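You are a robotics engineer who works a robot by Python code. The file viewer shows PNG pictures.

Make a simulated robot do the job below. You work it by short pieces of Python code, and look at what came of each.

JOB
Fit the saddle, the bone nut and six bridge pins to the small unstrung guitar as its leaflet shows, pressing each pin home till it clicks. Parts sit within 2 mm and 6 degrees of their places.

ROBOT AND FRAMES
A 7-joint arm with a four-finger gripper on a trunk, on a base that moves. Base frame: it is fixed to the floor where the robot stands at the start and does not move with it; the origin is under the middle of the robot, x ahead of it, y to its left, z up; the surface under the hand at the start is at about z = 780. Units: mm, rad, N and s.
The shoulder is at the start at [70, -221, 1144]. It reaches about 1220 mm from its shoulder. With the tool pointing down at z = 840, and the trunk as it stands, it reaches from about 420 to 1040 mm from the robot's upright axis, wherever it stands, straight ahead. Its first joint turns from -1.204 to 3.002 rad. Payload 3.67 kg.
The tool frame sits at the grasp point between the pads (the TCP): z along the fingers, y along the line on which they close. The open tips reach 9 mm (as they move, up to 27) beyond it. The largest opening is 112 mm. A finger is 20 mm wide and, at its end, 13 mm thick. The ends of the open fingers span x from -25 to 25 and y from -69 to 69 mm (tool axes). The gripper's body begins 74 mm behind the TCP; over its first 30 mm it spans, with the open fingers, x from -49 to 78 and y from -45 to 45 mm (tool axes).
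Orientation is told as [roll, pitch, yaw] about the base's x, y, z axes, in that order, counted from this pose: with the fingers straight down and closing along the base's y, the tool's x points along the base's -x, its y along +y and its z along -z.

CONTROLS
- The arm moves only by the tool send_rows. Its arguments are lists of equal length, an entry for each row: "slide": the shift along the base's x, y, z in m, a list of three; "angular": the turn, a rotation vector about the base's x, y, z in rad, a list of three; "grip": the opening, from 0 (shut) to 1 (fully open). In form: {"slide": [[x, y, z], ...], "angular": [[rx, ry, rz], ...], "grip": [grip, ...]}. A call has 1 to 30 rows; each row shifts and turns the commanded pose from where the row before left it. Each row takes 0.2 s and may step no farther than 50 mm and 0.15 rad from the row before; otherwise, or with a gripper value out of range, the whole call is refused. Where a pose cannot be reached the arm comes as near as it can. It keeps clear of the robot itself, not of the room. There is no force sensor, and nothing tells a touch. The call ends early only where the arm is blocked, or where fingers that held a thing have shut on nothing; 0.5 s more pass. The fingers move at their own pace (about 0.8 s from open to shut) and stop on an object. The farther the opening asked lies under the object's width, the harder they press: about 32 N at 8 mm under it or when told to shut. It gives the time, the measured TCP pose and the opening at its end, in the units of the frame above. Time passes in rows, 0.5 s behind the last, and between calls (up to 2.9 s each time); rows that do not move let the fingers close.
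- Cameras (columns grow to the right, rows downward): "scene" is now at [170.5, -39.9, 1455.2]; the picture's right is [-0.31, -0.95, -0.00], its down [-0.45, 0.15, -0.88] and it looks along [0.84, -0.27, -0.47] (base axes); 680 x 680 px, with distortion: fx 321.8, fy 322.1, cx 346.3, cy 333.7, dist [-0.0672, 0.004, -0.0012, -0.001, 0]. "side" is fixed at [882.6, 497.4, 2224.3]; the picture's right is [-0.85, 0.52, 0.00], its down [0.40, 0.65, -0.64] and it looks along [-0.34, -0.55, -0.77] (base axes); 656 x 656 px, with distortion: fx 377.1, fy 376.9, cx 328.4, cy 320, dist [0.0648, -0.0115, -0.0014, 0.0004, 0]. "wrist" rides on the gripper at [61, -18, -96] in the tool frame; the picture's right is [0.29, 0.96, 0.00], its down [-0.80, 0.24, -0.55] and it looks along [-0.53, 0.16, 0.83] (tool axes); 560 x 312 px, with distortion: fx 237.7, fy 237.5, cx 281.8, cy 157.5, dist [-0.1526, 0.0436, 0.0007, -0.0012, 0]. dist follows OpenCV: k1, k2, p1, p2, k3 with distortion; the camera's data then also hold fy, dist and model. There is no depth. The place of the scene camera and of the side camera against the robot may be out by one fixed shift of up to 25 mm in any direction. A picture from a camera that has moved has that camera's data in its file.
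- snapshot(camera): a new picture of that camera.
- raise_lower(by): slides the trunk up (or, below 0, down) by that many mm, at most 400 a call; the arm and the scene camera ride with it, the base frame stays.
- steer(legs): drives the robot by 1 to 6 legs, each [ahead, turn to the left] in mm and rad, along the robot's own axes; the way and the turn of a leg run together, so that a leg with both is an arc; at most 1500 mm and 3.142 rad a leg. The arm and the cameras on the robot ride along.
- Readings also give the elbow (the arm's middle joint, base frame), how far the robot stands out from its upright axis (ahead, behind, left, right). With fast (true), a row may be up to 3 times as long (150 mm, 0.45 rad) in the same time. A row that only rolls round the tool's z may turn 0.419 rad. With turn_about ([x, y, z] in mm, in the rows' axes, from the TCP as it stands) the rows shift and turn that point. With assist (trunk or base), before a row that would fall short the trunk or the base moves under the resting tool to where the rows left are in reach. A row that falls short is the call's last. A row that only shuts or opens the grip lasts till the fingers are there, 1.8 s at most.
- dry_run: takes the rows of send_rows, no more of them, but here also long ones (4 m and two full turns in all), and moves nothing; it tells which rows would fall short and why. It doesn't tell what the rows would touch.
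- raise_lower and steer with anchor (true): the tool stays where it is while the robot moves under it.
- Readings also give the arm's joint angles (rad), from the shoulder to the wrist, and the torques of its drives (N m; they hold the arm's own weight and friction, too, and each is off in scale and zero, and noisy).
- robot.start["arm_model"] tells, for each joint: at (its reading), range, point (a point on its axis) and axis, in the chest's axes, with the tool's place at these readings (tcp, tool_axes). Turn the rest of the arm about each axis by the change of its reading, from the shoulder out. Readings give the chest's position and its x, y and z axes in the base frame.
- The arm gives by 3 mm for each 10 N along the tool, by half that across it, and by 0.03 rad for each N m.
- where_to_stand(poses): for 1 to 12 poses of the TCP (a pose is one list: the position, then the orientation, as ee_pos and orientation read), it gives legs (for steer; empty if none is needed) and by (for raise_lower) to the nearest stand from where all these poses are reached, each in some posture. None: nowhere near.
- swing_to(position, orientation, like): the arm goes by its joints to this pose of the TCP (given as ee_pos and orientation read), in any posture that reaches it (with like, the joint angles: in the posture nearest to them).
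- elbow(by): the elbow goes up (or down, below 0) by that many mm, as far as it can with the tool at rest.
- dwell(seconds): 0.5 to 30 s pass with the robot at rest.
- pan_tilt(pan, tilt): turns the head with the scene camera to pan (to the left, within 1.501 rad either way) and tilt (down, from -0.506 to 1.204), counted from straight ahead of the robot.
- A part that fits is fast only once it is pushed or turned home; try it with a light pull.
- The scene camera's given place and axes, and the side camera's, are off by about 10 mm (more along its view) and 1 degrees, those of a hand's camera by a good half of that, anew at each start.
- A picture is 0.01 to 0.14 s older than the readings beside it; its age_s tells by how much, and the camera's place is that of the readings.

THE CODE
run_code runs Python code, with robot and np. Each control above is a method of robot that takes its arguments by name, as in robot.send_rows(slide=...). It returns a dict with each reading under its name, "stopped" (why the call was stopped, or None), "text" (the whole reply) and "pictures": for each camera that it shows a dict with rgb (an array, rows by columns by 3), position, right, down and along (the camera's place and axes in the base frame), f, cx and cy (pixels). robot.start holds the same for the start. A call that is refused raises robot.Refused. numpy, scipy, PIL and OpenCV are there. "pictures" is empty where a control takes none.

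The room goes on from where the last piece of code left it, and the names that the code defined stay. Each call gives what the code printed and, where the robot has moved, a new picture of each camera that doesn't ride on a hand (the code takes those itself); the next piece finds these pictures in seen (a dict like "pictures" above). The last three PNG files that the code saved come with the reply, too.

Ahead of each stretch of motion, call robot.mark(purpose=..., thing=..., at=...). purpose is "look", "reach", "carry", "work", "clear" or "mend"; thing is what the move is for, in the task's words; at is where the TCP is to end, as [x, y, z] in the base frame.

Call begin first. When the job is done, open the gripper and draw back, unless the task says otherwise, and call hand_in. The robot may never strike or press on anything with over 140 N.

Request:
begin()

```text
The code runs in /workdir/runs/start0.
time_s: 0.0
ee_pos: [450.2, -579.7, 1154.3]
orientation: [0.0, -0.002, 0.001]
finger_gap: 112.0
joint angles: [2.953, 0.059, -0.798, 2.079, 0.12, -0.892, -0.871]
joint torques: [15.01, -23.45, -2.78, -20.62, -0.2, 0.17, -0.34]
elbow: [193.4, -276.3, 1646.6]
trunk travel left (down, up): [-592.0, 248.0]
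robot x, y, heading: [2.6, 4.4, -0.003]
stands out: [519.0, 280.0, 300.0, 658.0]
chest position: [0.1, -0.4, 1144.7]
chest axes: [[1.0, 0.0, -0.0001], [0.0, 1.0, 0.0004], [0.0001, -0.0004, 1.0]]
head pan, tilt: [-0.316, 0.49]
at 0 s; pictures: scene, side
```

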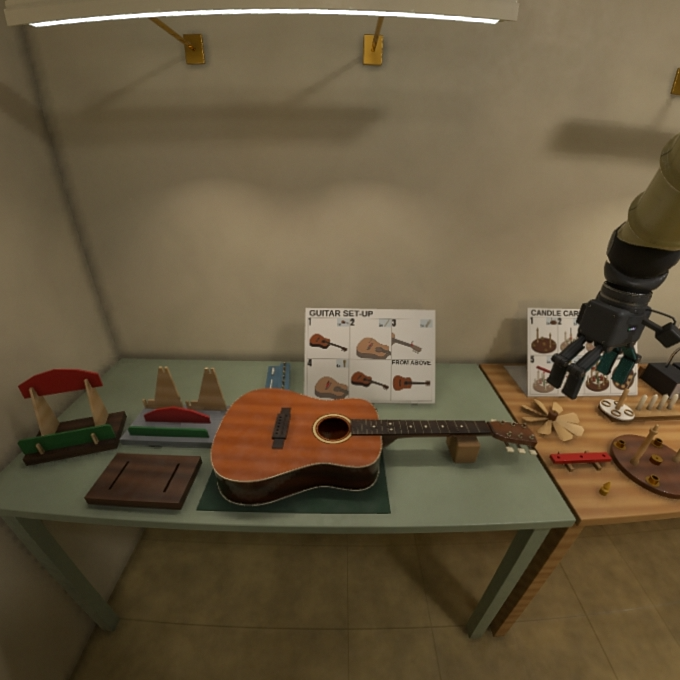

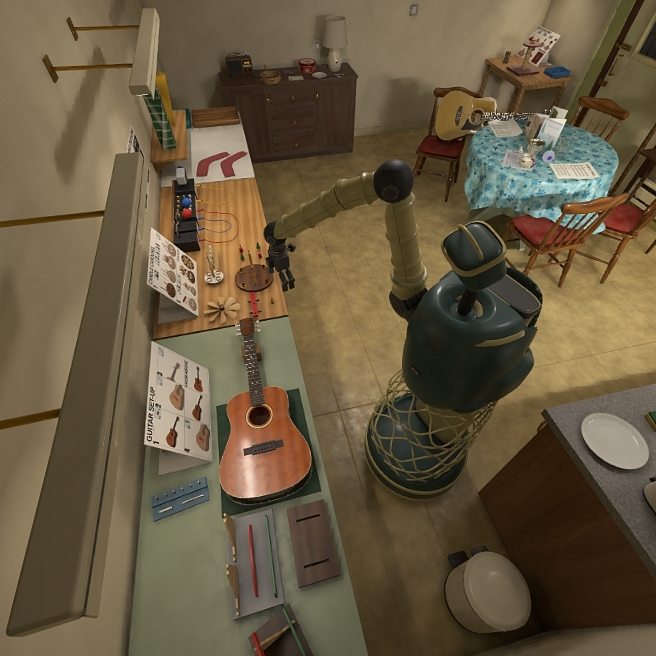

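```python
from PIL import Image
import cv2, os, json
print(robot.start.keys())
print(robot.start['arm_model'])
for k,v in robot.start['pictures'].items():
    print(k,{a:b for a,b in v.items() if a!='rgb'})
def crop(p,box,s,name):
    im=Image.fromarray(p['rgb'] if isinstance(p,dict) else p).crop(box)
    im=im.resize((int(im.width*s),int(im.height*s)),Image.BICUBIC); im.save(name)
P=robot.start['pictures']
crop(P['scene'],(295,300,445,410),7,'a.png')
crop(P['side'],(135,330,335,530),5,'b.png')
w=robot.snapshot(camera='wrist')
print(w.keys()); print({a:b for a,b in w['pictures']['wrist'].items() if a!='rgb'})
crop(w['pictures']['wrist'],(0,0,560,312),2,'c.png')
```

```text
dict_keys(['stopped', 'text', 'time_s', 'ee_pos', 'orientation', 'finger_gap', 'joint angles', 'joint torques', 'elbow', 'trunk travel left (down, up)', 'robot x, y, heading', 'stands out', 'chest position', 'chest axes', 'head pan, tilt', 'pictures', 'arm_model'])
{'at': [2.95397, 0.05882, -0.79814, 2.07886, 0.1213, -0.89221, -0.87144], 'range': [[-1.15192, 2.96706], [-0.40143, 2.56563], [-2.56563, 2.56563], [0.03491, 2.51327], [-2.86234, 2.86234], [-2.00713, 2.00713], [-3.00197, 3.00197]], 'point': [[69.9, -135.7, 0.1], [69.9, -221.0, 0.2], [98.9, -230.1, 153.2], [191.5, -277.4, 503.9], [286.5, -383.6, 436.0], [450.3, -578.2, 231.4], [450.4, -578.2, 176.4]], 'axis': [[0.0, -1.0, 0.0004], [0.9825, -0.0001, -0.1864], [0.1861, -0.0583, 0.9808], [0.7111, 0.6968, -0.0935], [0.5018, -0.5962, -0.6267], [-0.7654, -0.6435, -0.0007], [0.0013, -0.0004, -1.0]], 'slides': [False, False, False, False, False, False, False], 'tcp': [450.6, -578.3, 9.9], 'tool_axes': [[-1.0, 0.0003, -0.0013], [0.0003, 1.0, -0.0004], [0.0013, -0.0004, -1.0]]}
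scene {'position': array([ 170.5,  -39.9, 1455.2]), 'right': array([-3.099e-01, -9.508e-01, -4.000e-04]), 'down': array([-0.4472,  0.1461, -0.8824]), 'along': array([ 0.839 , -0.2733, -0.4705]), 'f': 321.8, 'cx': 346.3, 'cy': 333.7, 'fy': 322.1, 'dist': array([-0.0672,  0.004 , -0.0012, -0.001 ,  0.    ]), 'model': 'radial', 'age_s': 0.111}
wrist {'position': array([ 390.8, -596. , 1249.1]), 'right': array([-0.2884,  0.9575,  0.0022]), 'down': array([0.7959, 0.2386, 0.5565]), 'along': array([ 0.5323,  0.1622, -0.8308]), 'f': 237.7, 'cx': 281.8, 'cy': 157.5, 'fy': 237.5, 'dist': array([-0.1526,  0.0436,  0.0007, -0.0012,  0.    ]), 'model': 'radial', 'age_s': 0.089}
side {'position': array([ 882.6,  497.4, 2224.3]), 'right': array([-0.8524,  0.5229,  0.    ]), 'down': array([ 0.4013,  0.6542, -0.641 ]), 'along': array([-0.3352, -0.5464, -0.7675]), 'f': 377.1, 'cx': 328.4, 'cy': 320.0, 'fy': 376.9, 'dist': array([ 0.0648, -0.0115, -0.0014,  0.0004,  0.    ]), 'model': 'radial', 'age_s': 0.102}
dict_keys(['stopped', 'text', 'taken', 'pictures'])
{'position': array([ 390.8, -596. , 1249.1]), 'right': array([-0.2884,  0.9575,  0.0022]), 'down': array([0.7959, 0.2386, 0.5565]), 'along': array([ 0.5323,  0.1622, -0.8308]), 'f': 237.7, 'cx': 281.8, 'cy': 157.5, 'fy': 237.5, 'dist': array([-0.1526,  0.0436,  0.0007, -0.0012,  0.    ]), 'model': 'radial', 'age_s': 0.089}
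at 0 s; pictures: a.png, b.png, c.png
```

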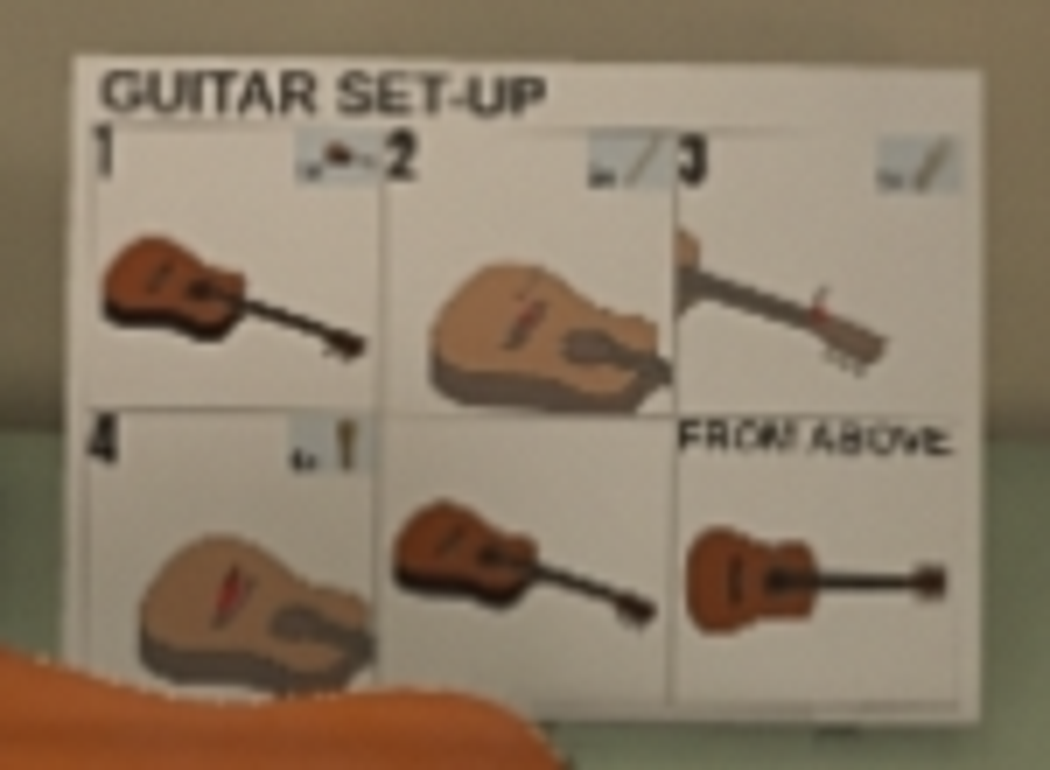

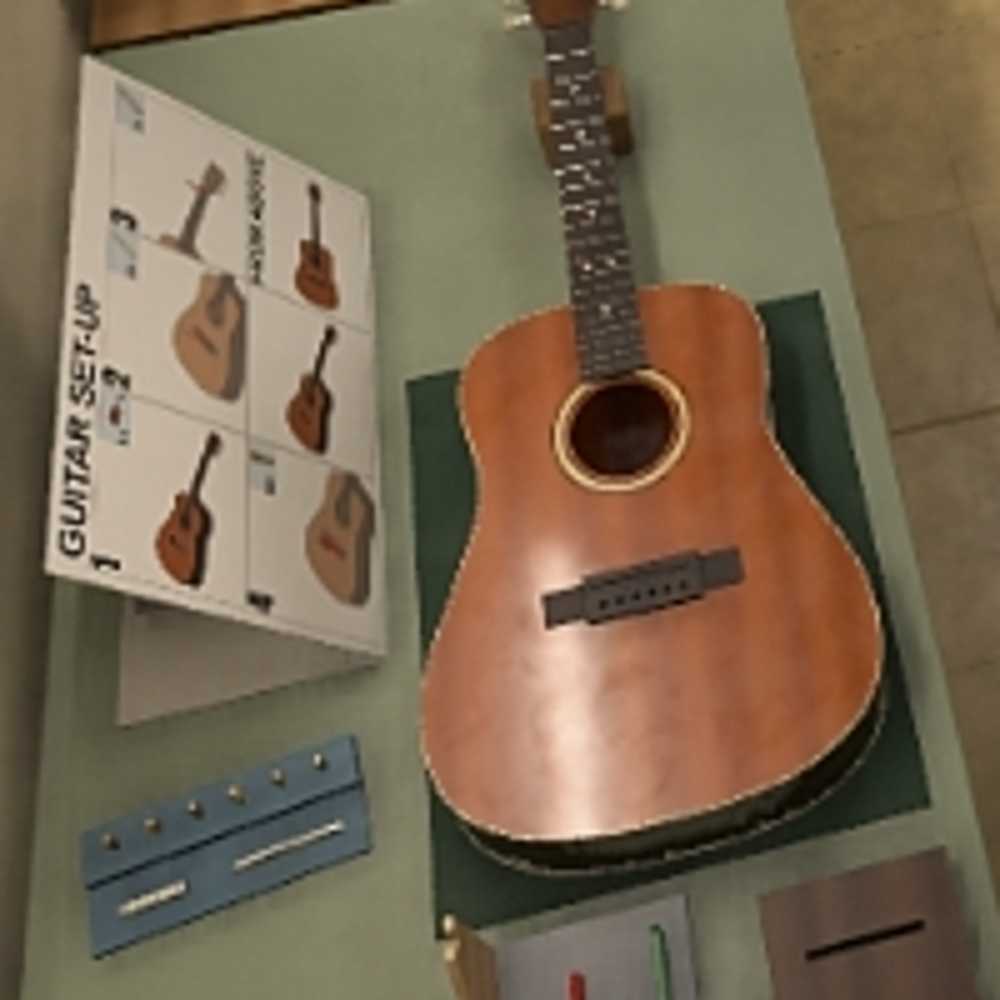

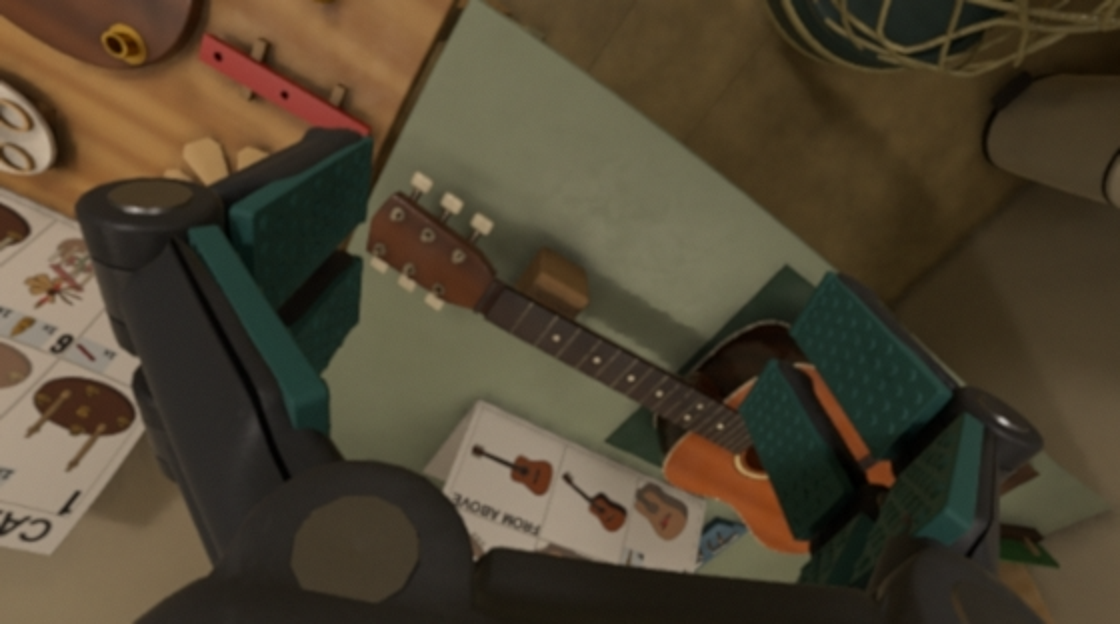

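```python
def Kof(p): return np.array([[p['f'],0,p['cx']],[0,p['fy'],p['cy']],[0,0,1.]])
def Rof(p):
    R=np.array([p['right'],p['down'],p['along']],float).T
    u,s,vt=np.linalg.svd(R); return u@vt
def ray(p,uv):
    n=cv2.undistortPointsIter(np.array([[uv]],float),Kof(p),np.array(p['dist'],float),None,None,(3,100,1e-9))[0,0]
    d=Rof(p)@np.array([n[0],n[1],1.]); return np.array(p['position'],float), d/np.linalg.norm(d)
def onz(p,uv,z):
    o,d=ray(p,uv); return o+d*(z-o[2])/d[2]
def proj(p,X):
    X=np.atleast_2d(np.array(X,float)); c=(X-p['position'])@Rof(p)
    return cv2.projectPoints(c,np.zeros(3),np.zeros(3),Kof(p),np.array(p['dist'],float))[0][:,0]
def tri(*obs):
    A=np.zeros((3,3));b=np.zeros(3);rs=[]
    for p,uv in obs:
        o,d=ray(p,uv);M=np.eye(3)-np.outer(d,d);A+=M;b+=M@o;rs.append((o,M))
    X=np.linalg.solve(A,b); return X,[round(float(np.linalg.norm(M@(X-o))),2) for o,M in rs]
np.set_printoptions(precision=2,suppress=True,linewidth=150)
from PIL import ImageDraw
def gcrop(p,box,s,name,step=10,marks=()):
    im=Image.fromarray(p['rgb'] if isinstance(p,dict) else p).crop(box)
    im=im.resize((int(im.width*s),int(im.height*s)),Image.BICUBIC); d=ImageDraw.Draw(im)
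    for u in range(-(-box[0]//step)*step,box[2],step):
        x=(u-box[0]+.5)*s; d.line([(x,0),(x,8)],fill='yellow'); d.text((x+2,8),str(u),fill='yellow')
    for v in range(-(-box[1]//step)*step,box[3],step):
        y=(v-box[1]+.5)*s; d.line([(0,y),(8,y)],fill='yellow'); d.text((10,y-5),str(v),fill='yellow')
    for m in marks:
        x=(m[0]-box[0]+.5)*s;y=(m[1]-box[1]+.5)*s
        c=m[2] if len(m)>2 else 'cyan'
        d.line([(x-4,y),(x+4,y)],fill=c);d.line([(x,y-4),(x,y+4)],fill=c)
    im.save(name)
gcrop(P['scene'],(240,350,360,460),9,'a.png')
gcrop(P['side'],(140,420,300,530),7,'b.png')
gcrop(P['scene'],(440,400,560,480),9,'c.png')
```

```text
at 0 s; pictures: a.png, b.png, c.png
```

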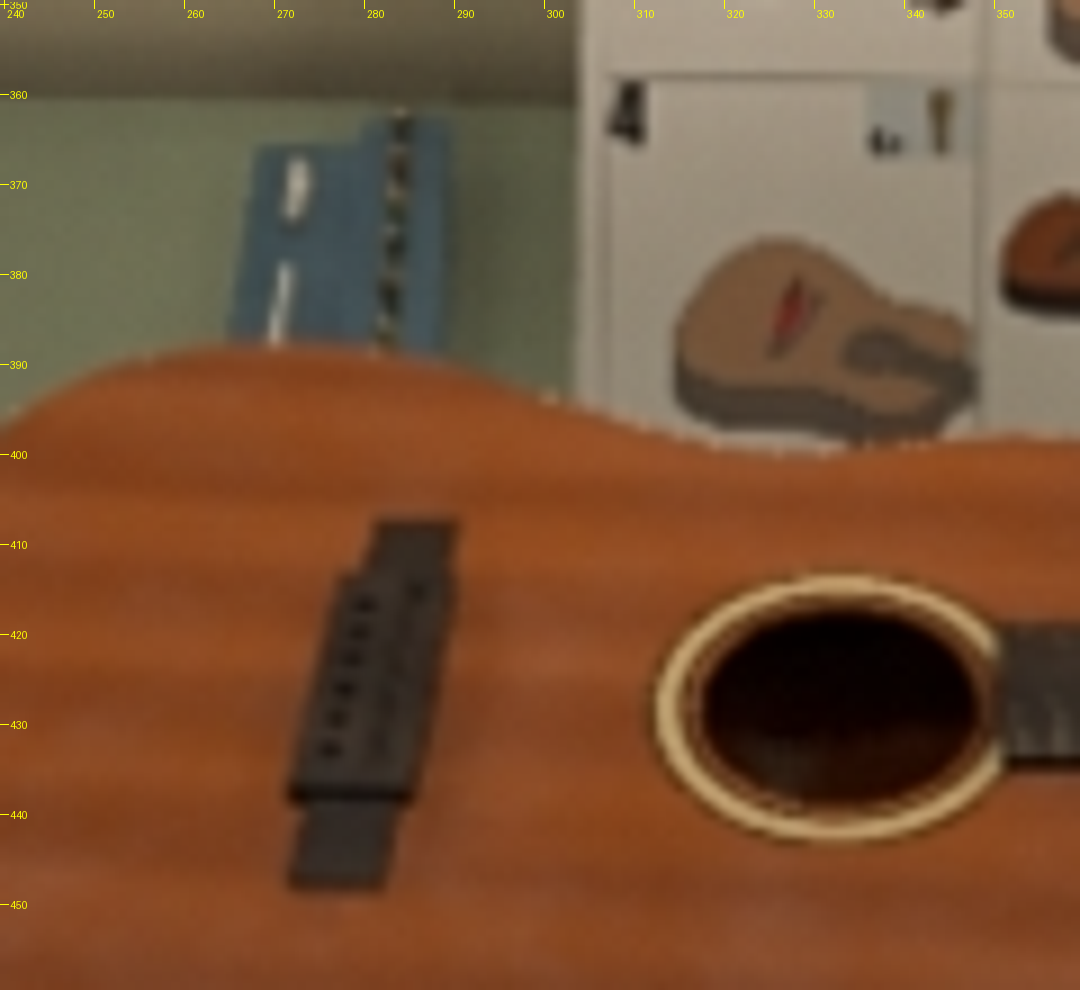

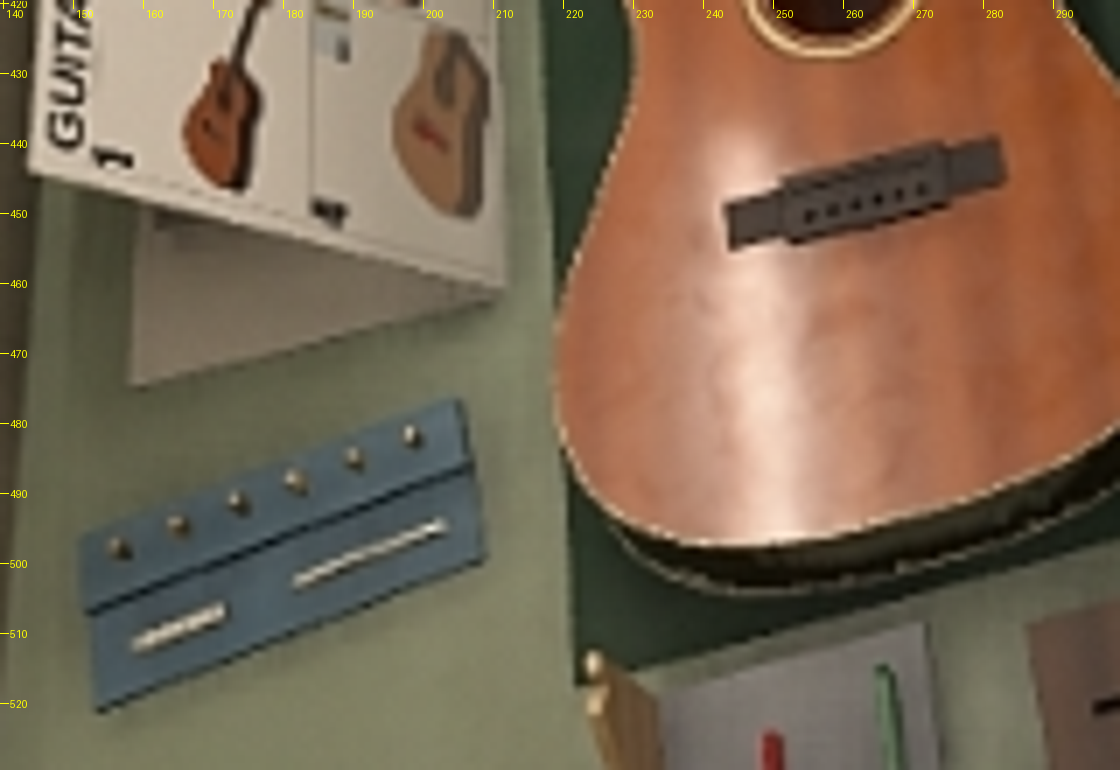

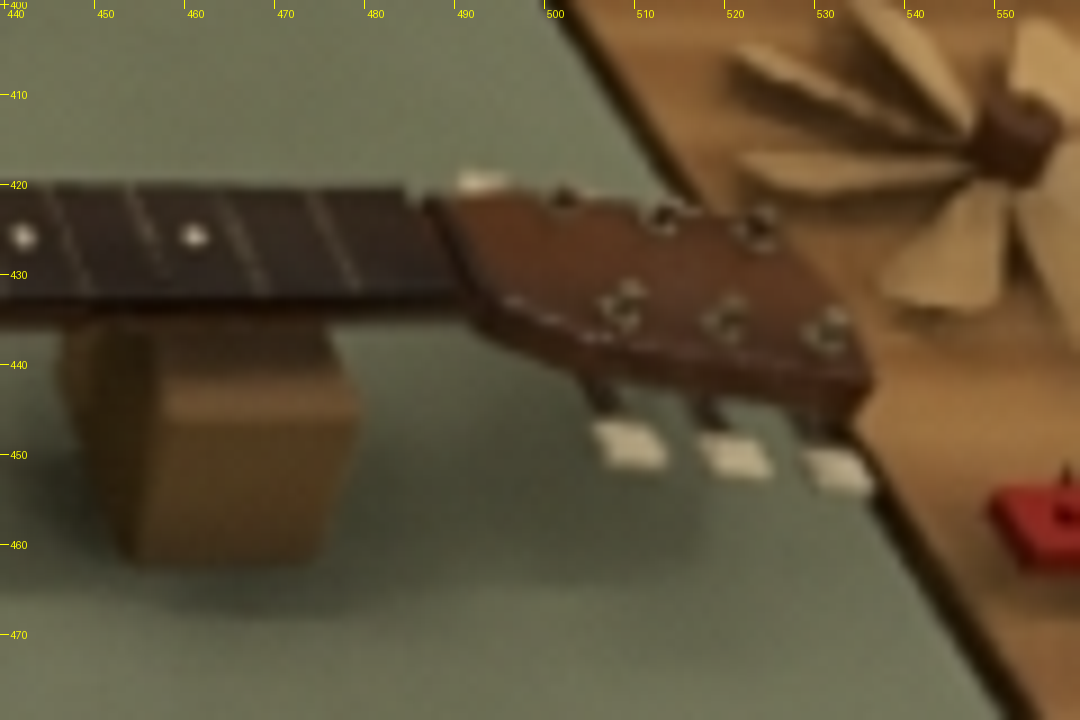

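```python
sc,sd=P['scene'],P['side']; w0=w['pictures']['wrist']
pairs={'hole far':((280,416.5),(255.2,450.5)),'hole near':((276.2,432.8),(271.6,446.7)),
'bridge far neck':((290.7,407.3),(242.7,448.6)),'bridge near tail':((271.3,447.5),(283.2,445.3)),
'soundhole':((332.8,428),(259.2,415.5)),'nut':((272.5,370),(165,509.2)),'saddle far':((271.3,379),(181.5,503)),'pin far':((284.2,362),(156.4,497.8)),
'tray far corner':((268,365.6),(153,521))}
for k,(a,b) in pairs.items(): print(k,*tri((sc,a),(sd,b)))
print('nutseat',tri((sc,(488.5,427)),(w0,(245,148))), tri((sc,(488.5,427)),(sd,(248.5,336))))
print('table corner',tri((sc,(575,520)),(w0,(236,0))),tri((sc,(575,520)),(sd,(289,317))))
for uv in [(575,520),(0,510),(120,358),(480,363)]: print(onz(sc,uv,780))
print('leaflet TL',tri((sc,(305,307.5)),(sd,(144,444))),'TR',tri((sc,(435,310)),(sd,(152,341))),'BR',tri((sc,(435,403)),(sd,(208.5,369))))
print('BL',onz(sd,(212,460.5),780),onz(sd,(158.5,474.5),780))
for uv in [(156.4,497.8),(165,494.5),(173.2,491.4),(181.8,488.2),(190,485),(198.2,481.8)]: print(onz(sd,uv,815))
for uv in [(158.5,512),(171.5,506.5),(181.5,503),(203,494.5)]: print(onz(sd,uv,800))
print('wood tips',tri((sc,(209,369)),(sd,(225,517))),tri((sc,(163,368)),(sd,(228,569))))
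```

```text
hole far [835.47 -76.83 868.2 ] [5.42, 5.42]
hole near [779.37 -59.   867.9 ] [4.78, 4.78]
bridge far neck [ 871.02 -110.39  861.29] [5.11, 5.11]
bridge near tail [740.36 -42.46 863.14] [5.68, 5.68]
soundhole [ 766.23 -200.95  853.85] [4.58, 4.58]
nut [1176.11  -88.64  791.01] [5.16, 5.16]
saddle far [1123.33  -78.21  789.72] [5.26, 5.26]
pin far [1187.85 -133.92  808.68] [4.12, 4.12]
tray far corner [1220.84  -76.5   784.42] [5.37, 5.37]
nutseat (array([ 649.12, -594.42,  840.49]), [2.26, 2.26]) (array([ 643.42, -591.97,  845.21]), [1.95, 1.95])
table corner (array([ 401.22, -682.09,  734.36]), [0.79, 0.79]) (array([ 399.14, -676.63,  743.8 ]), [2.46, 2.46])
[ 387.28 -641.11  780.  ]
[794.2  601.21 780.  ]
[1458.07  497.45  780.  ]
[ 986.2  -847.34  780.  ]
leaflet TL (array([1129.91, -212.67, 1038.6 ]), [2.23, 2.23]) TR (array([1003.11, -621.47, 1026.82]), [1.65, 1.65]) BR (array([ 858.55, -574.84,  762.52]), [4.43, 4.43])
BL [ 986.86 -171.52  780.  ] [1168.27 -226.88  780.  ]
[1187.69 -135.5   815.  ]
[1160.26 -130.37  815.  ]
[1133.81 -125.28  815.  ]
[1105.76 -119.72  815.  ]
[1078.52 -114.85  815.  ]
[1050.92 -109.94  815.  ]
[1196.58  -93.45  800.  ]
[1155.09  -86.92  800.  ]
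[1123.26  -79.54  800.  ]
[1052.24  -66.47  800.  ]
wood tips (array([997.67,  93.32, 948.28]), [4.7, 4.7]) (array([1036.64,  220.24,  951.45]), [4.18, 4.18])
at 0 s; pictures: none, as the robot has not moved
```

```python
poses=[[1215,-138,840,0,0,-0.185],[1090,-73,820,0,0,-0.185],[800,-68,900,0,0,-0.31],[650,-592,880,0,0,-0.31],[1215,-138,960,0,0,-0.185]]
r=robot.where_to_stand(poses=poses); print(r)
print('lamp end',tri((sc,(519,20)),(sd,(142,155))),tri((sc,(519,0)),(sd,(142,152))))
print('table L',tri((sc,(200,530)),(sd,(335,520))))
for z in (745,760,780):
    a=onz(sd,(289,317),z);b=onz(sd,(367,655),z); n=np.array([b[1]-a[1],-(b[0]-a[0])]);n/=np.linalg.norm(n); print(z,a,b,n,n@a[:2])
# robot outline
im=Image.fromarray(sd['rgb']).resize((1312,1312),Image.BICUBIC);d=ImageDraw.Draw(im)
for z,r_,c in [(100,280,'red'),(760,200,'yellow'),(1000,200,'cyan')]:
    pts=proj(sd,[[r_*np.cos(t),r_*np.sin(t),z] for t in np.linspace(0,6.283,60)])*2
    d.line([tuple(p) for p in pts],fill=c)
im.crop((400,250,1200,1100)).save('a.png')
```

```text
{'stopped': None, 'text': 'legs: [[375.0, 0.0]]\nby: 0.0', 'legs': [[375.0, 0.0]], 'by': 0.0, 'pictures': {}}
lamp end (array([ 790.4 , -587.78, 1720.21]), [6.95, 6.95]) (array([ 785.22, -571.54, 1741.  ]), [0.1, 0.1])
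table L (array([697.23, 193.76, 656.76]), [29.17, 29.17])
745 [ 398.74 -678.79  745.  ] [797.95 570.46 745.  ] [ 0.95 -0.3 ] 586.4371657955381
760 [ 403.65 -666.87  760.  ] [798.81 569.72 760.  ] [ 0.95 -0.3 ] 587.4803117038006
780 [ 410.19 -650.96  780.  ] [799.95 568.73 780.  ] [ 0.95 -0.3 ] 588.8711729148172
at 0 s; pictures: scene, side, a.png
```

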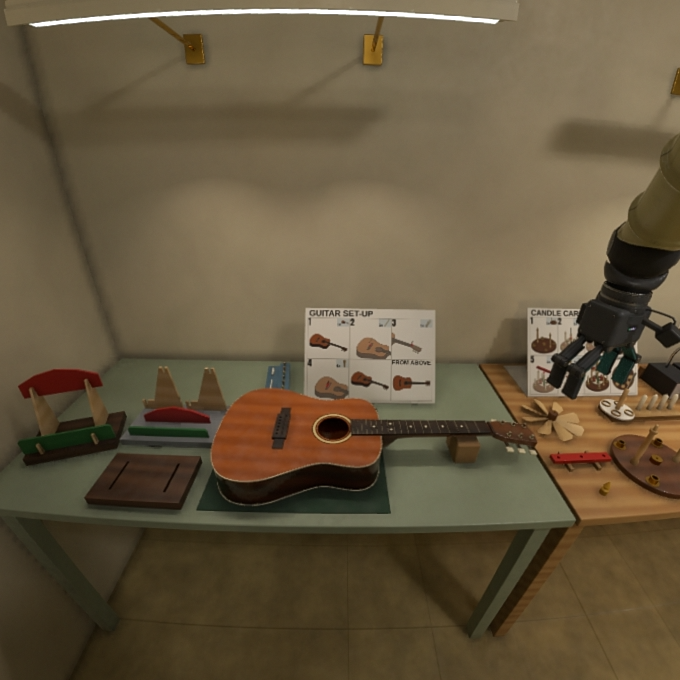

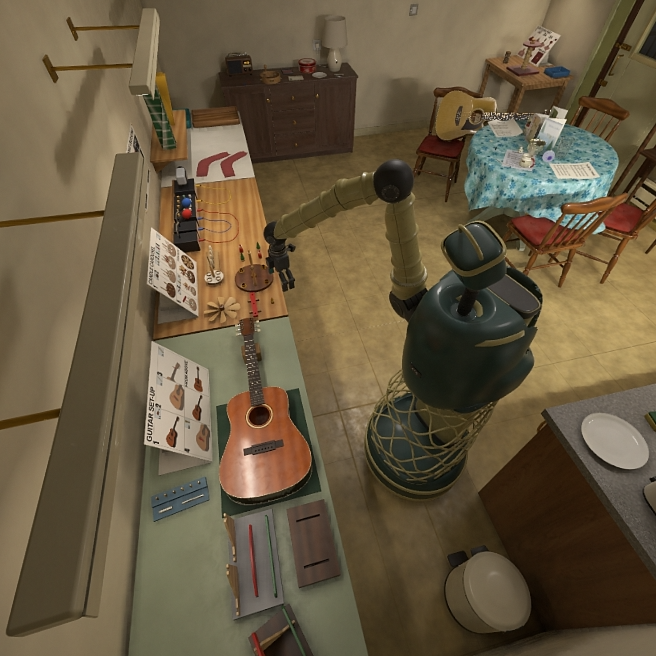

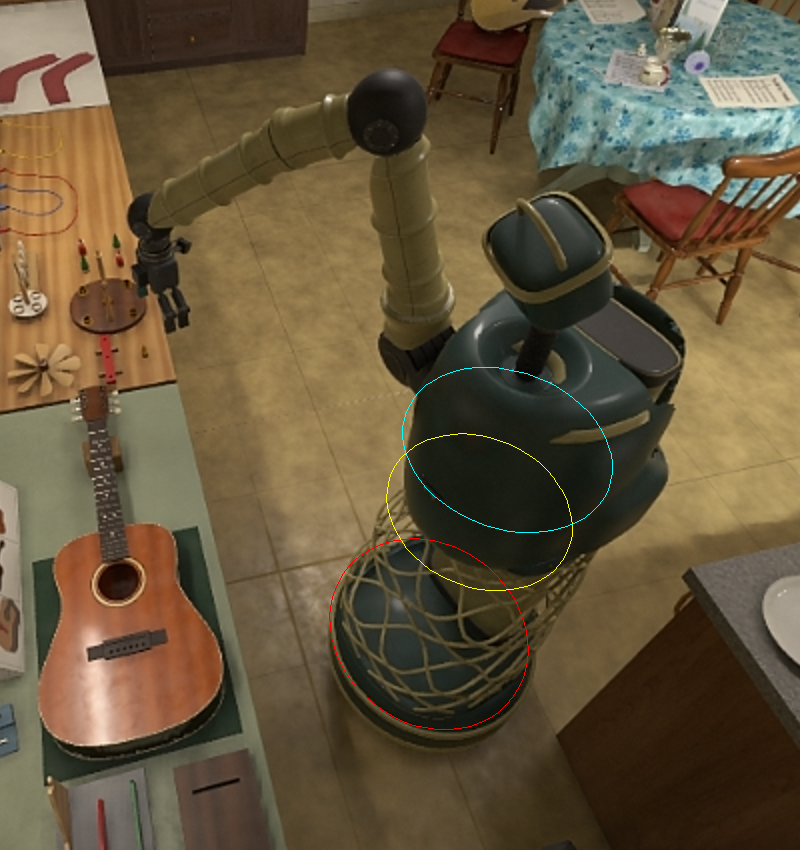

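```python
LOG=[]; V={}
def snap(name,n=6,cam='wrist'):
    ps=[robot.snapshot(camera=cam)['pictures'][cam] for _ in range(n)]
    p=dict(ps[-1]); st=np.array([q['rgb'] for q in ps],float)
    p['f32']=st.mean(0); p['rgb']=np.clip(p['f32']+.5,0,255).astype(np.uint8); p['sd']=float(st.std(0).mean())
    p['ee']=np.array(last['ee_pos'],float); p['ori']=np.array(last['orientation'],float); p['gap']=last['finger_gap']; p['q']=last['joint angles']
    V[name]=p; return p
def show(r):
    print({k:r[k] for k in ('stopped','time_s','ee_pos','orientation','finger_gap','joint angles','joint torques','elbow','robot x, y, heading','chest position')})
last=robot.start
p=snap('start'); print(p['sd'])
robot.mark(purpose='reach',thing='saddle',at=[774,-457,1154])
last=robot.steer(legs=[[220,0.2]]); show(last)
p=snap('drive'); crop(p,(0,0,560,312),2,'a.png'); print(p['sd'],p['position'])
s1=snap('scene1',cam='scene')
```

```text
1.9617347605415578
{'stopped': None, 'time_s': 1.8, 'ee_pos': [778.9, -457.1, 1155.1], 'orientation': [0.001, -0.001, 0.202], 'finger_gap': 112.0, 'joint angles': [2.955, 0.058, -0.799, 2.079, 0.12, -0.894, -0.871], 'joint torques': [13.15, -22.93, -1.97, -20.36, -0.1, 0.23, -0.42], 'elbow': [464.8, -208.7, 1648.2], 'robot x, y, heading': [223.5, 23.5, 0.199], 'chest position': [221.3, 21.6, 1144.1]}
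1.4743110677632083 [ 722.3 -485.9 1250.6]
at 2 s; pictures: scene, side, a.png
```

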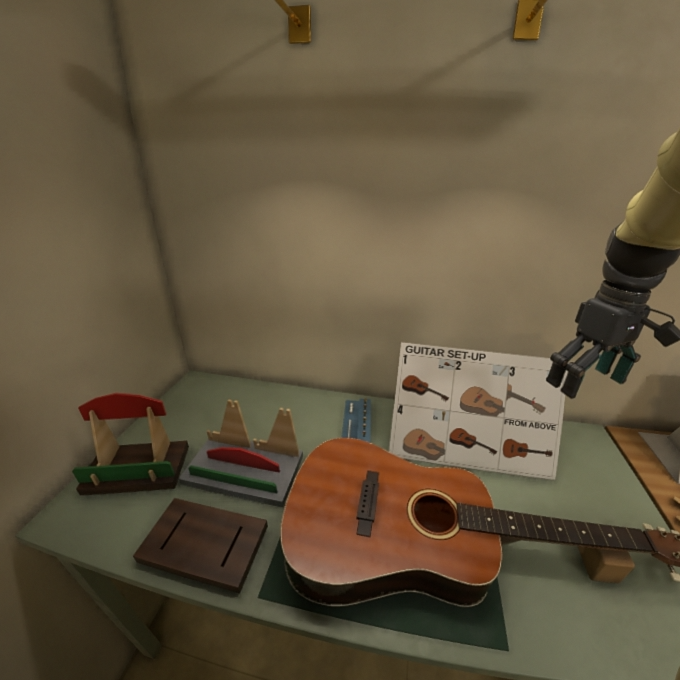

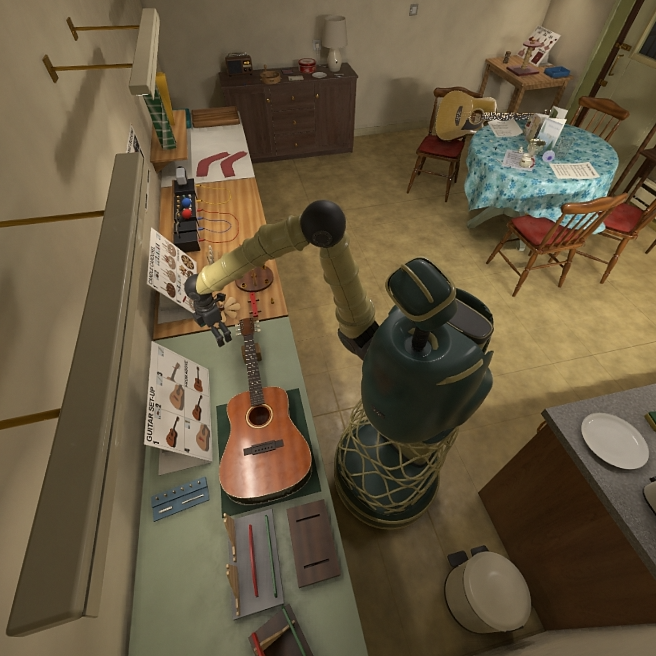

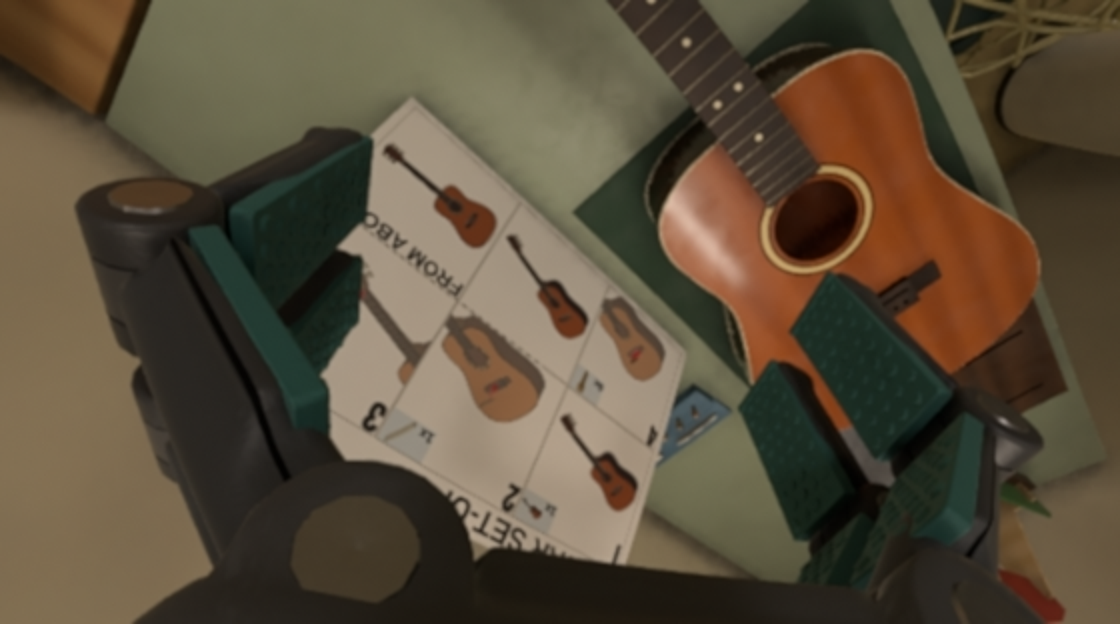

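```python
def sharp(p,sig=1.0,k=1.0,gain=1.0,gam=1.0):
    f=p['f32']; g=cv2.GaussianBlur(f,(0,0),sig); o=np.clip((f+k*(f-g))*gain,0,255)
    return (255*(o/255)**gam).astype(np.uint8)
im=Image.fromarray(sharp(V['drive'])).crop((150,40,360,290)).resize((1050,1250),Image.LANCZOS).rotate(180+35,Image.BICUBIC);im.save('a.png')
crop(sharp(s1),(380,335,570,485),6,'b.png')
gcrop(sharp(s1,gam=.7),(320,390,420,545),7,'c.png')
```

```text
at 2 s; pictures: a.png, b.png, c.png
```

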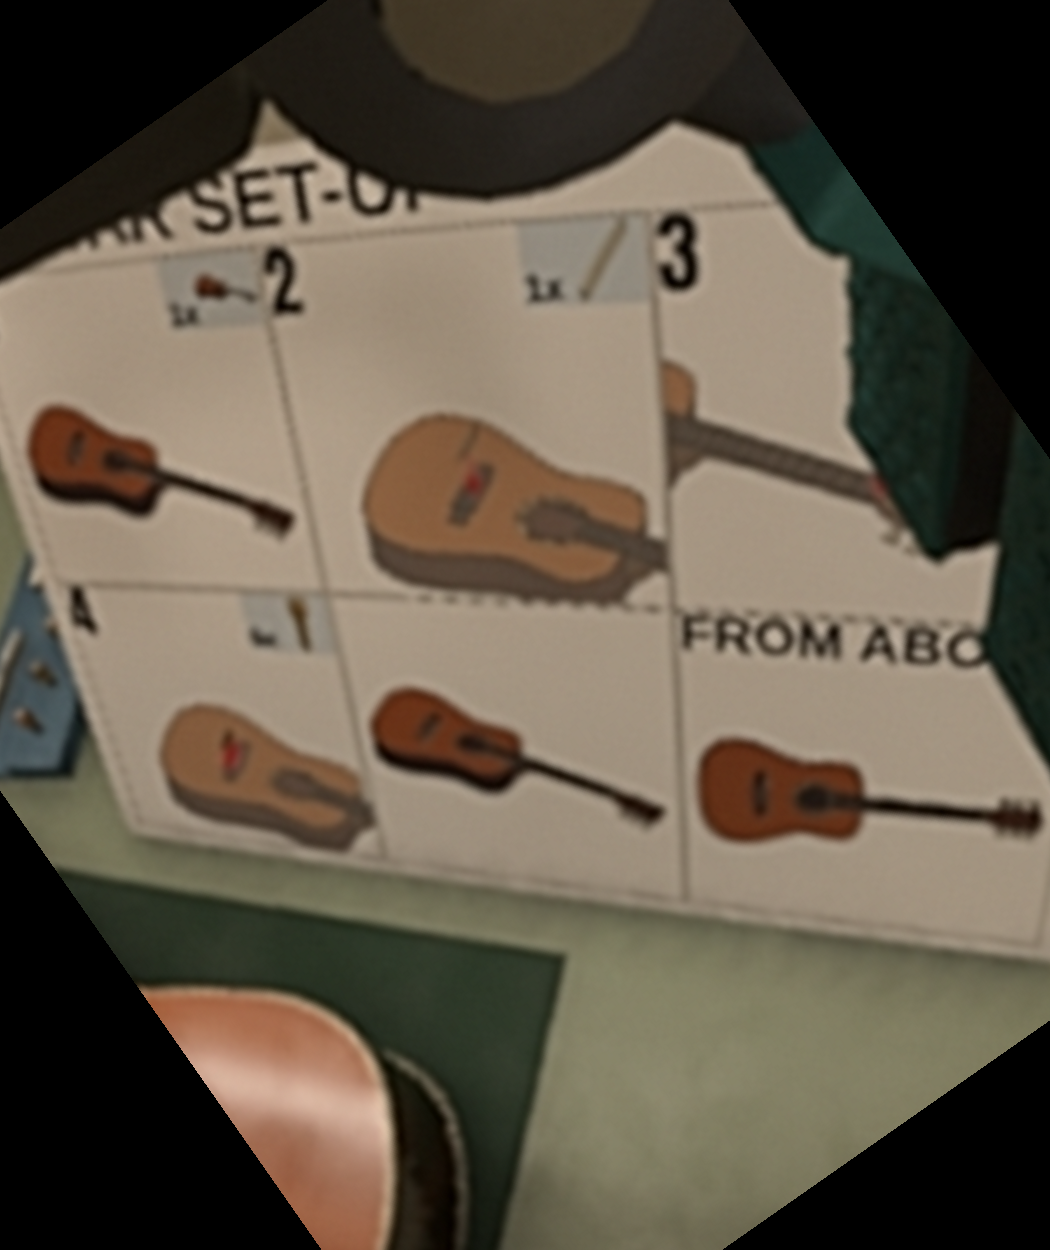

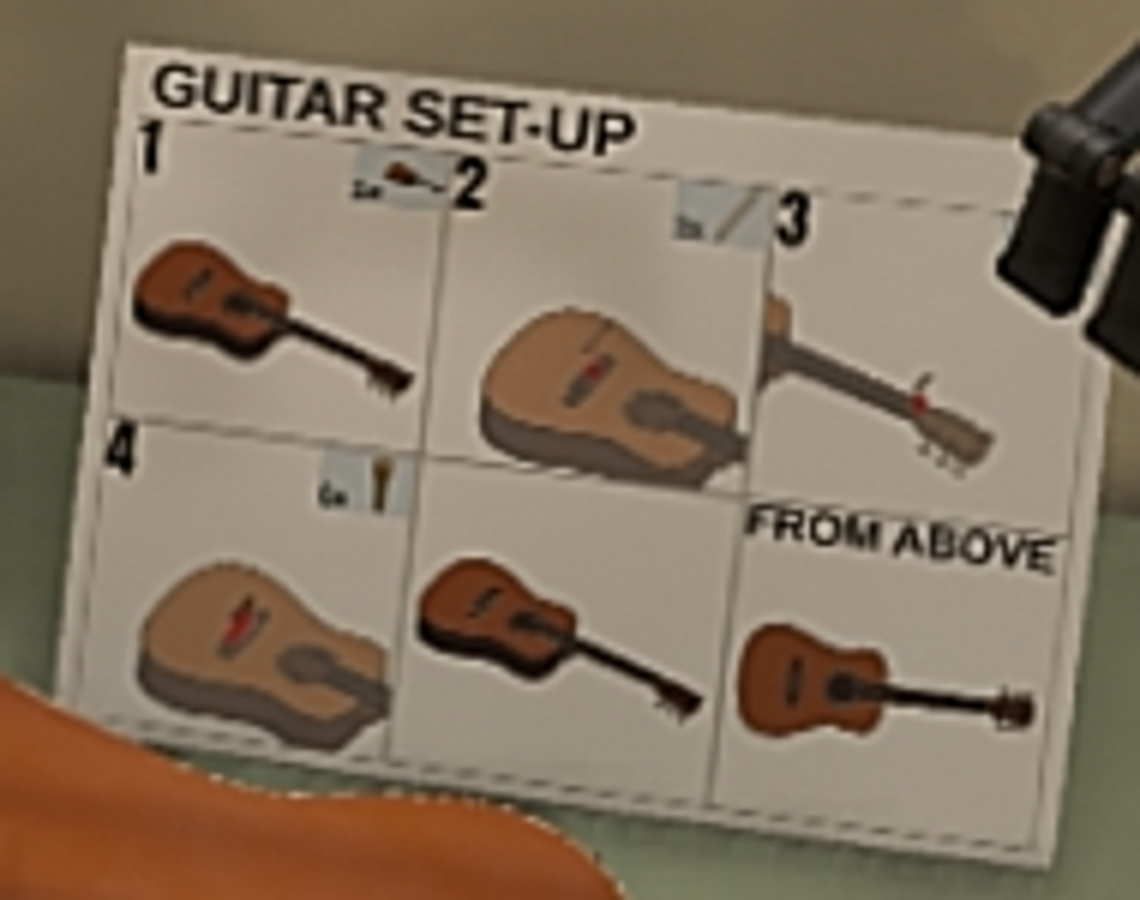

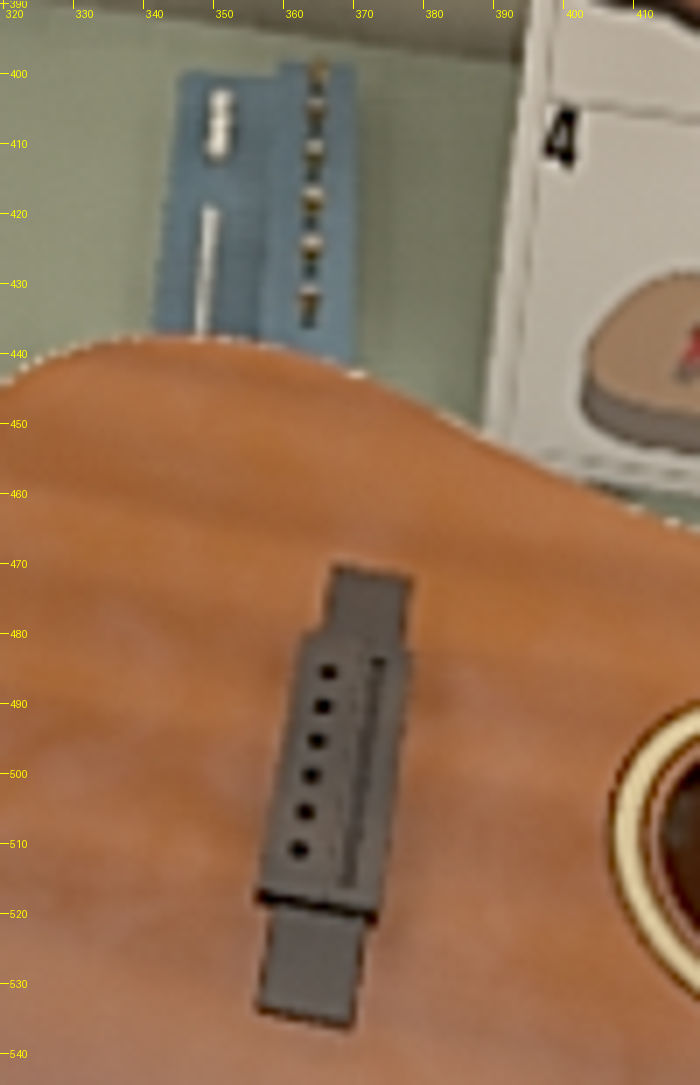

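```python
from scipy.spatial.transform import Rotation as Ro
R0=np.diag([-1.,1,-1])
def Rt(o): return Ro.from_euler('xyz',o).as_matrix()@R0
for k in ('start','drive'):
    p=V[k];R=Rt(p['ori']);print(R.T@(p['position']-p['ee']));print(np.round(R.T@Rof(p),4).tolist())
cmd={'p':np.array(last['ee_pos'],float),'o':np.array([0,0,0.2]),'g':1.0}
def plan(pts,o=None,gap=None,speed=38,n=None,gwin=(0,1),owin=(0,1),rad=25):
    P_=[cmd['p']]+[np.array(q,float) for q in pts]
    dense=[P_[0]]
    for i in range(1,len(P_)-1):
        a,b,c=P_[i-1],P_[i],P_[i+1]
        la,lc=np.linalg.norm(a-b),np.linalg.norm(c-b)
        A=b+(a-b)/la*min(rad,la*.45);C=b+(c-b)/lc*min(rad,lc*.45)
        dense+=[(1-t)**2*A+2*t*(1-t)*b+t*t*C for t in np.linspace(0,1,9)]
    dense.append(P_[-1]);dense=np.array(dense)
    s=np.r_[0,np.cumsum(np.linalg.norm(np.diff(dense,axis=0),axis=1)+1e-9)];L=s[-1]
    o=cmd['o'] if o is None else np.array(o,float)
    rv=Ro.from_matrix(Rt(o)@Rt(cmd['o']).T).as_rotvec()
    if n is None: n=int(max(2,np.ceil(L/speed*1.3),np.ceil(np.linalg.norm(rv)/.1/(owin[1]-owin[0])*1.3)))
    t=(np.arange(n)+.5)/n; v=np.minimum(1,np.minimum(t,1-t)/.23); u=np.r_[0,np.cumsum(v)/v.sum()]
    X=np.array([np.interp(u*L,s,dense[:,k]) for k in range(3)]).T
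    uo=np.clip((u-owin[0])/(owin[1]-owin[0]),0,1); ug=np.clip((u-gwin[0])/(gwin[1]-gwin[0]),0,1)
    g=cmd['g'] if gap is None else gap/112
    rows=dict(slide=(np.diff(X,axis=0)/1000).tolist(),angular=[(rv*d).tolist() for d in np.diff(uo)],grip=[float(np.clip(cmd['g']+(g-cmd['g'])*x,0,1)) for x in ug[1:]])
    return rows,dict(p=P_[-1].copy(),o=o.copy(),g=g)
def rep(r):
    print('t',r['time_s'],'stop',r['stopped'],'ee',r['ee_pos'],r['orientation'],'gap',r['finger_gap'],'| cmd',cmd['p'],'err',np.array(r['ee_pos'])-cmd['p'],'tq',r['joint torques'])
def send(rows,new):
    global last
    last=robot.send_rows(**rows); cmd.update(new); LOG.append((dict(cmd),{k:v for k,v in last.items() if k!='pictures'})); rep(last)
    if last['stopped']: print(last['text'])
    return last
def go(pts,**k): return send(*plan(pts,**k))
def grip(gap,n=1):
    return send(dict(slide=[[0,0,0]]*n,angular=[[0,0,0]]*n,grip=[gap/112]*n),dict(g=gap/112))
rows,new=plan([[810,-68,950],[1090,-75,900],[1215,-138,840]],o=[0,0,-.25])
print(len(rows['grip']),robot.dry_run(**rows)['text'])
```

```text
[ 59.23 -16.24 -94.92]
[[0.2875, -0.7972, -0.5308], [0.9578, 0.2377, 0.1617], [-0.0027, -0.5549, 0.8319]]
[ 61.13 -16.76 -95.58]
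[[0.2855, -0.7969, -0.5324], [0.9584, 0.2371, 0.1591], [-0.0006, -0.5557, 0.8314]]
30 every row is in reach
at 2 s; pictures: scene, side
```

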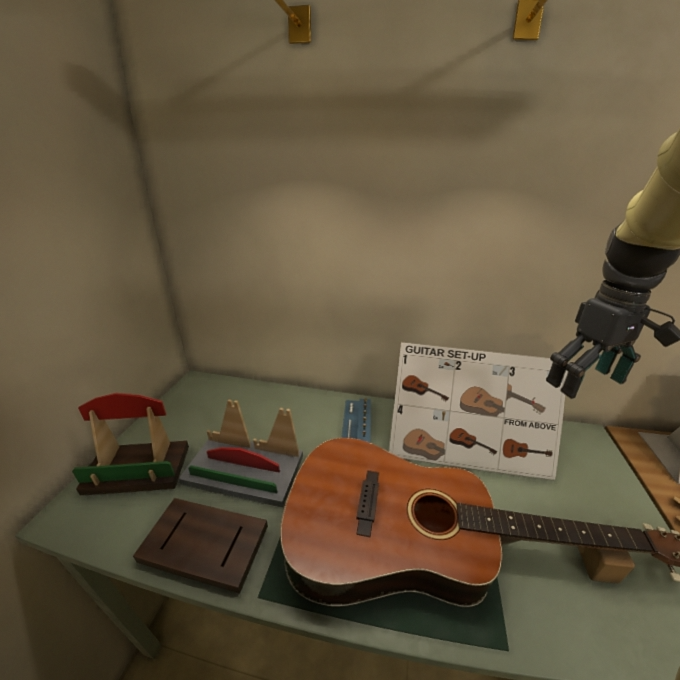

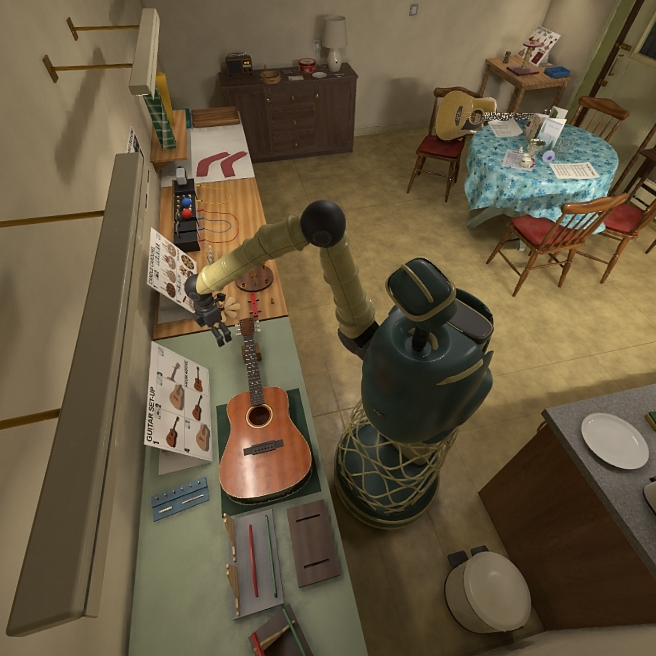

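```python
robot.mark(purpose='reach',thing='saddle',at=[825,-74,945])
go([[825,-74,945]],o=[0,0,-0.30],gap=44)
p=snap('b1',n=10); crop(p,(0,0,560,312),2,'a.png'); print(p['position'],Rt(p['ori']).T@(p['position']-p['ee']),Rt(cmd['o']).T@(p['position']-cmd['p'])); show(last)
```

```text
t 5.3 stop None ee [825.3, -71.7, 944.1] [-0.001, -0.005, -0.3] gap 44.3 | cmd [825. -74. 945.] err [ 0.3  2.3 -0.9] tq [23.52, 7.27, -4.47, -11.33, -0.12, 0.11, -0.38]
[ 761.5  -71.2 1039.5] [ 60.62 -18.47 -95.69] [ 61.49 -16.09 -94.5 ]
{'stopped': None, 'time_s': 5.3, 'ee_pos': [825.3, -71.7, 944.1], 'orientation': [-0.001, -0.005, -0.3], 'finger_gap': 44.3, 'joint angles': [2.655, -0.23, -0.112, 2.243, 0.567, -0.487, -0.005], 'joint torques': [23.52, 7.27, -4.47, -11.33, -0.12, 0.11, -0.38], 'elbow': [578.6, -12.5, 1574.6], 'robot x, y, heading': [221.0, 23.9, 0.199], 'chest position': [223.3, 21.9, 1143.1]}
at 5 s; pictures: scene, side, a.png
```

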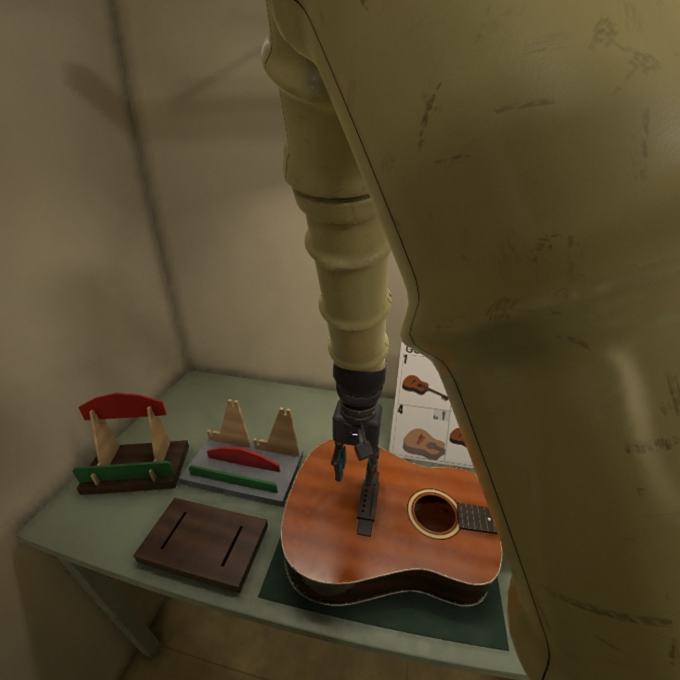

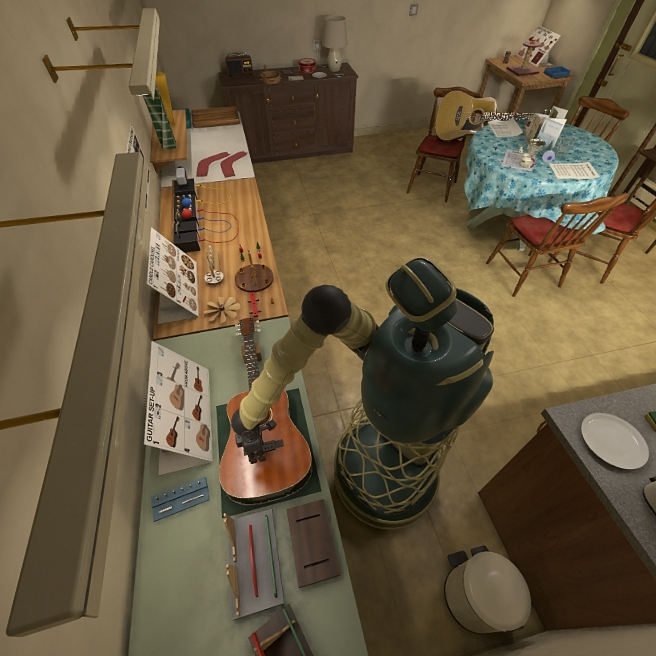

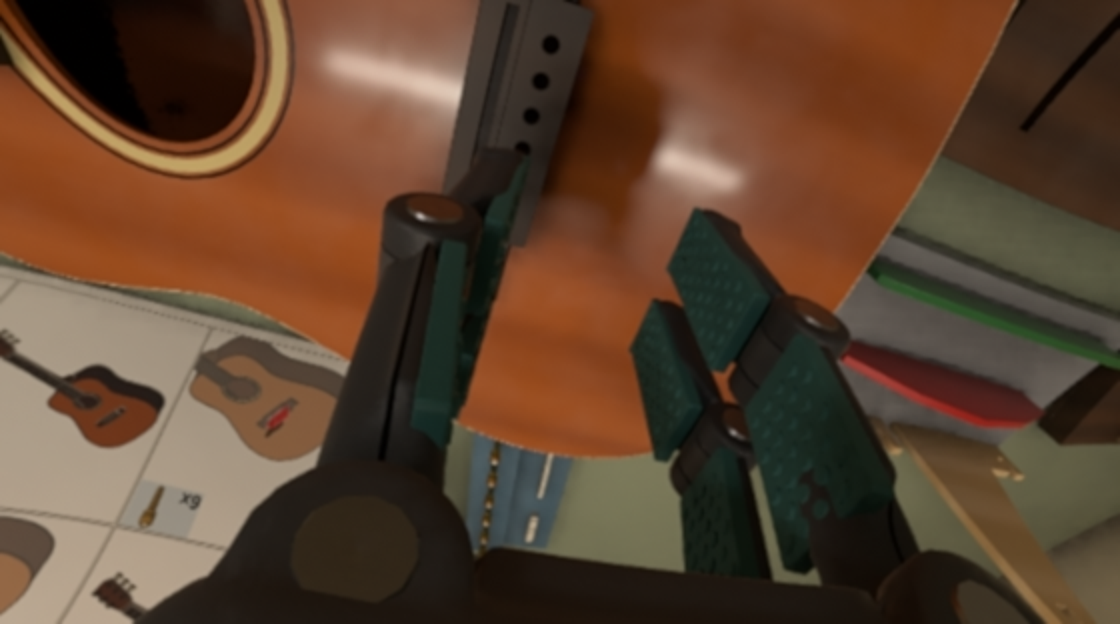

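```python
gcrop(sharp(V['b1'],gam=.6),(200,0,330,135),8,'a.png')
gcrop(sharp(V['drive'],gam=.7),(310,70,490,240),6,'b.png')
gcrop(sharp(V['b1'],gam=.7),(40,190,300,290),5,'c.png')
```

```text
at 5 s; pictures: a.png, b.png, c.png
```

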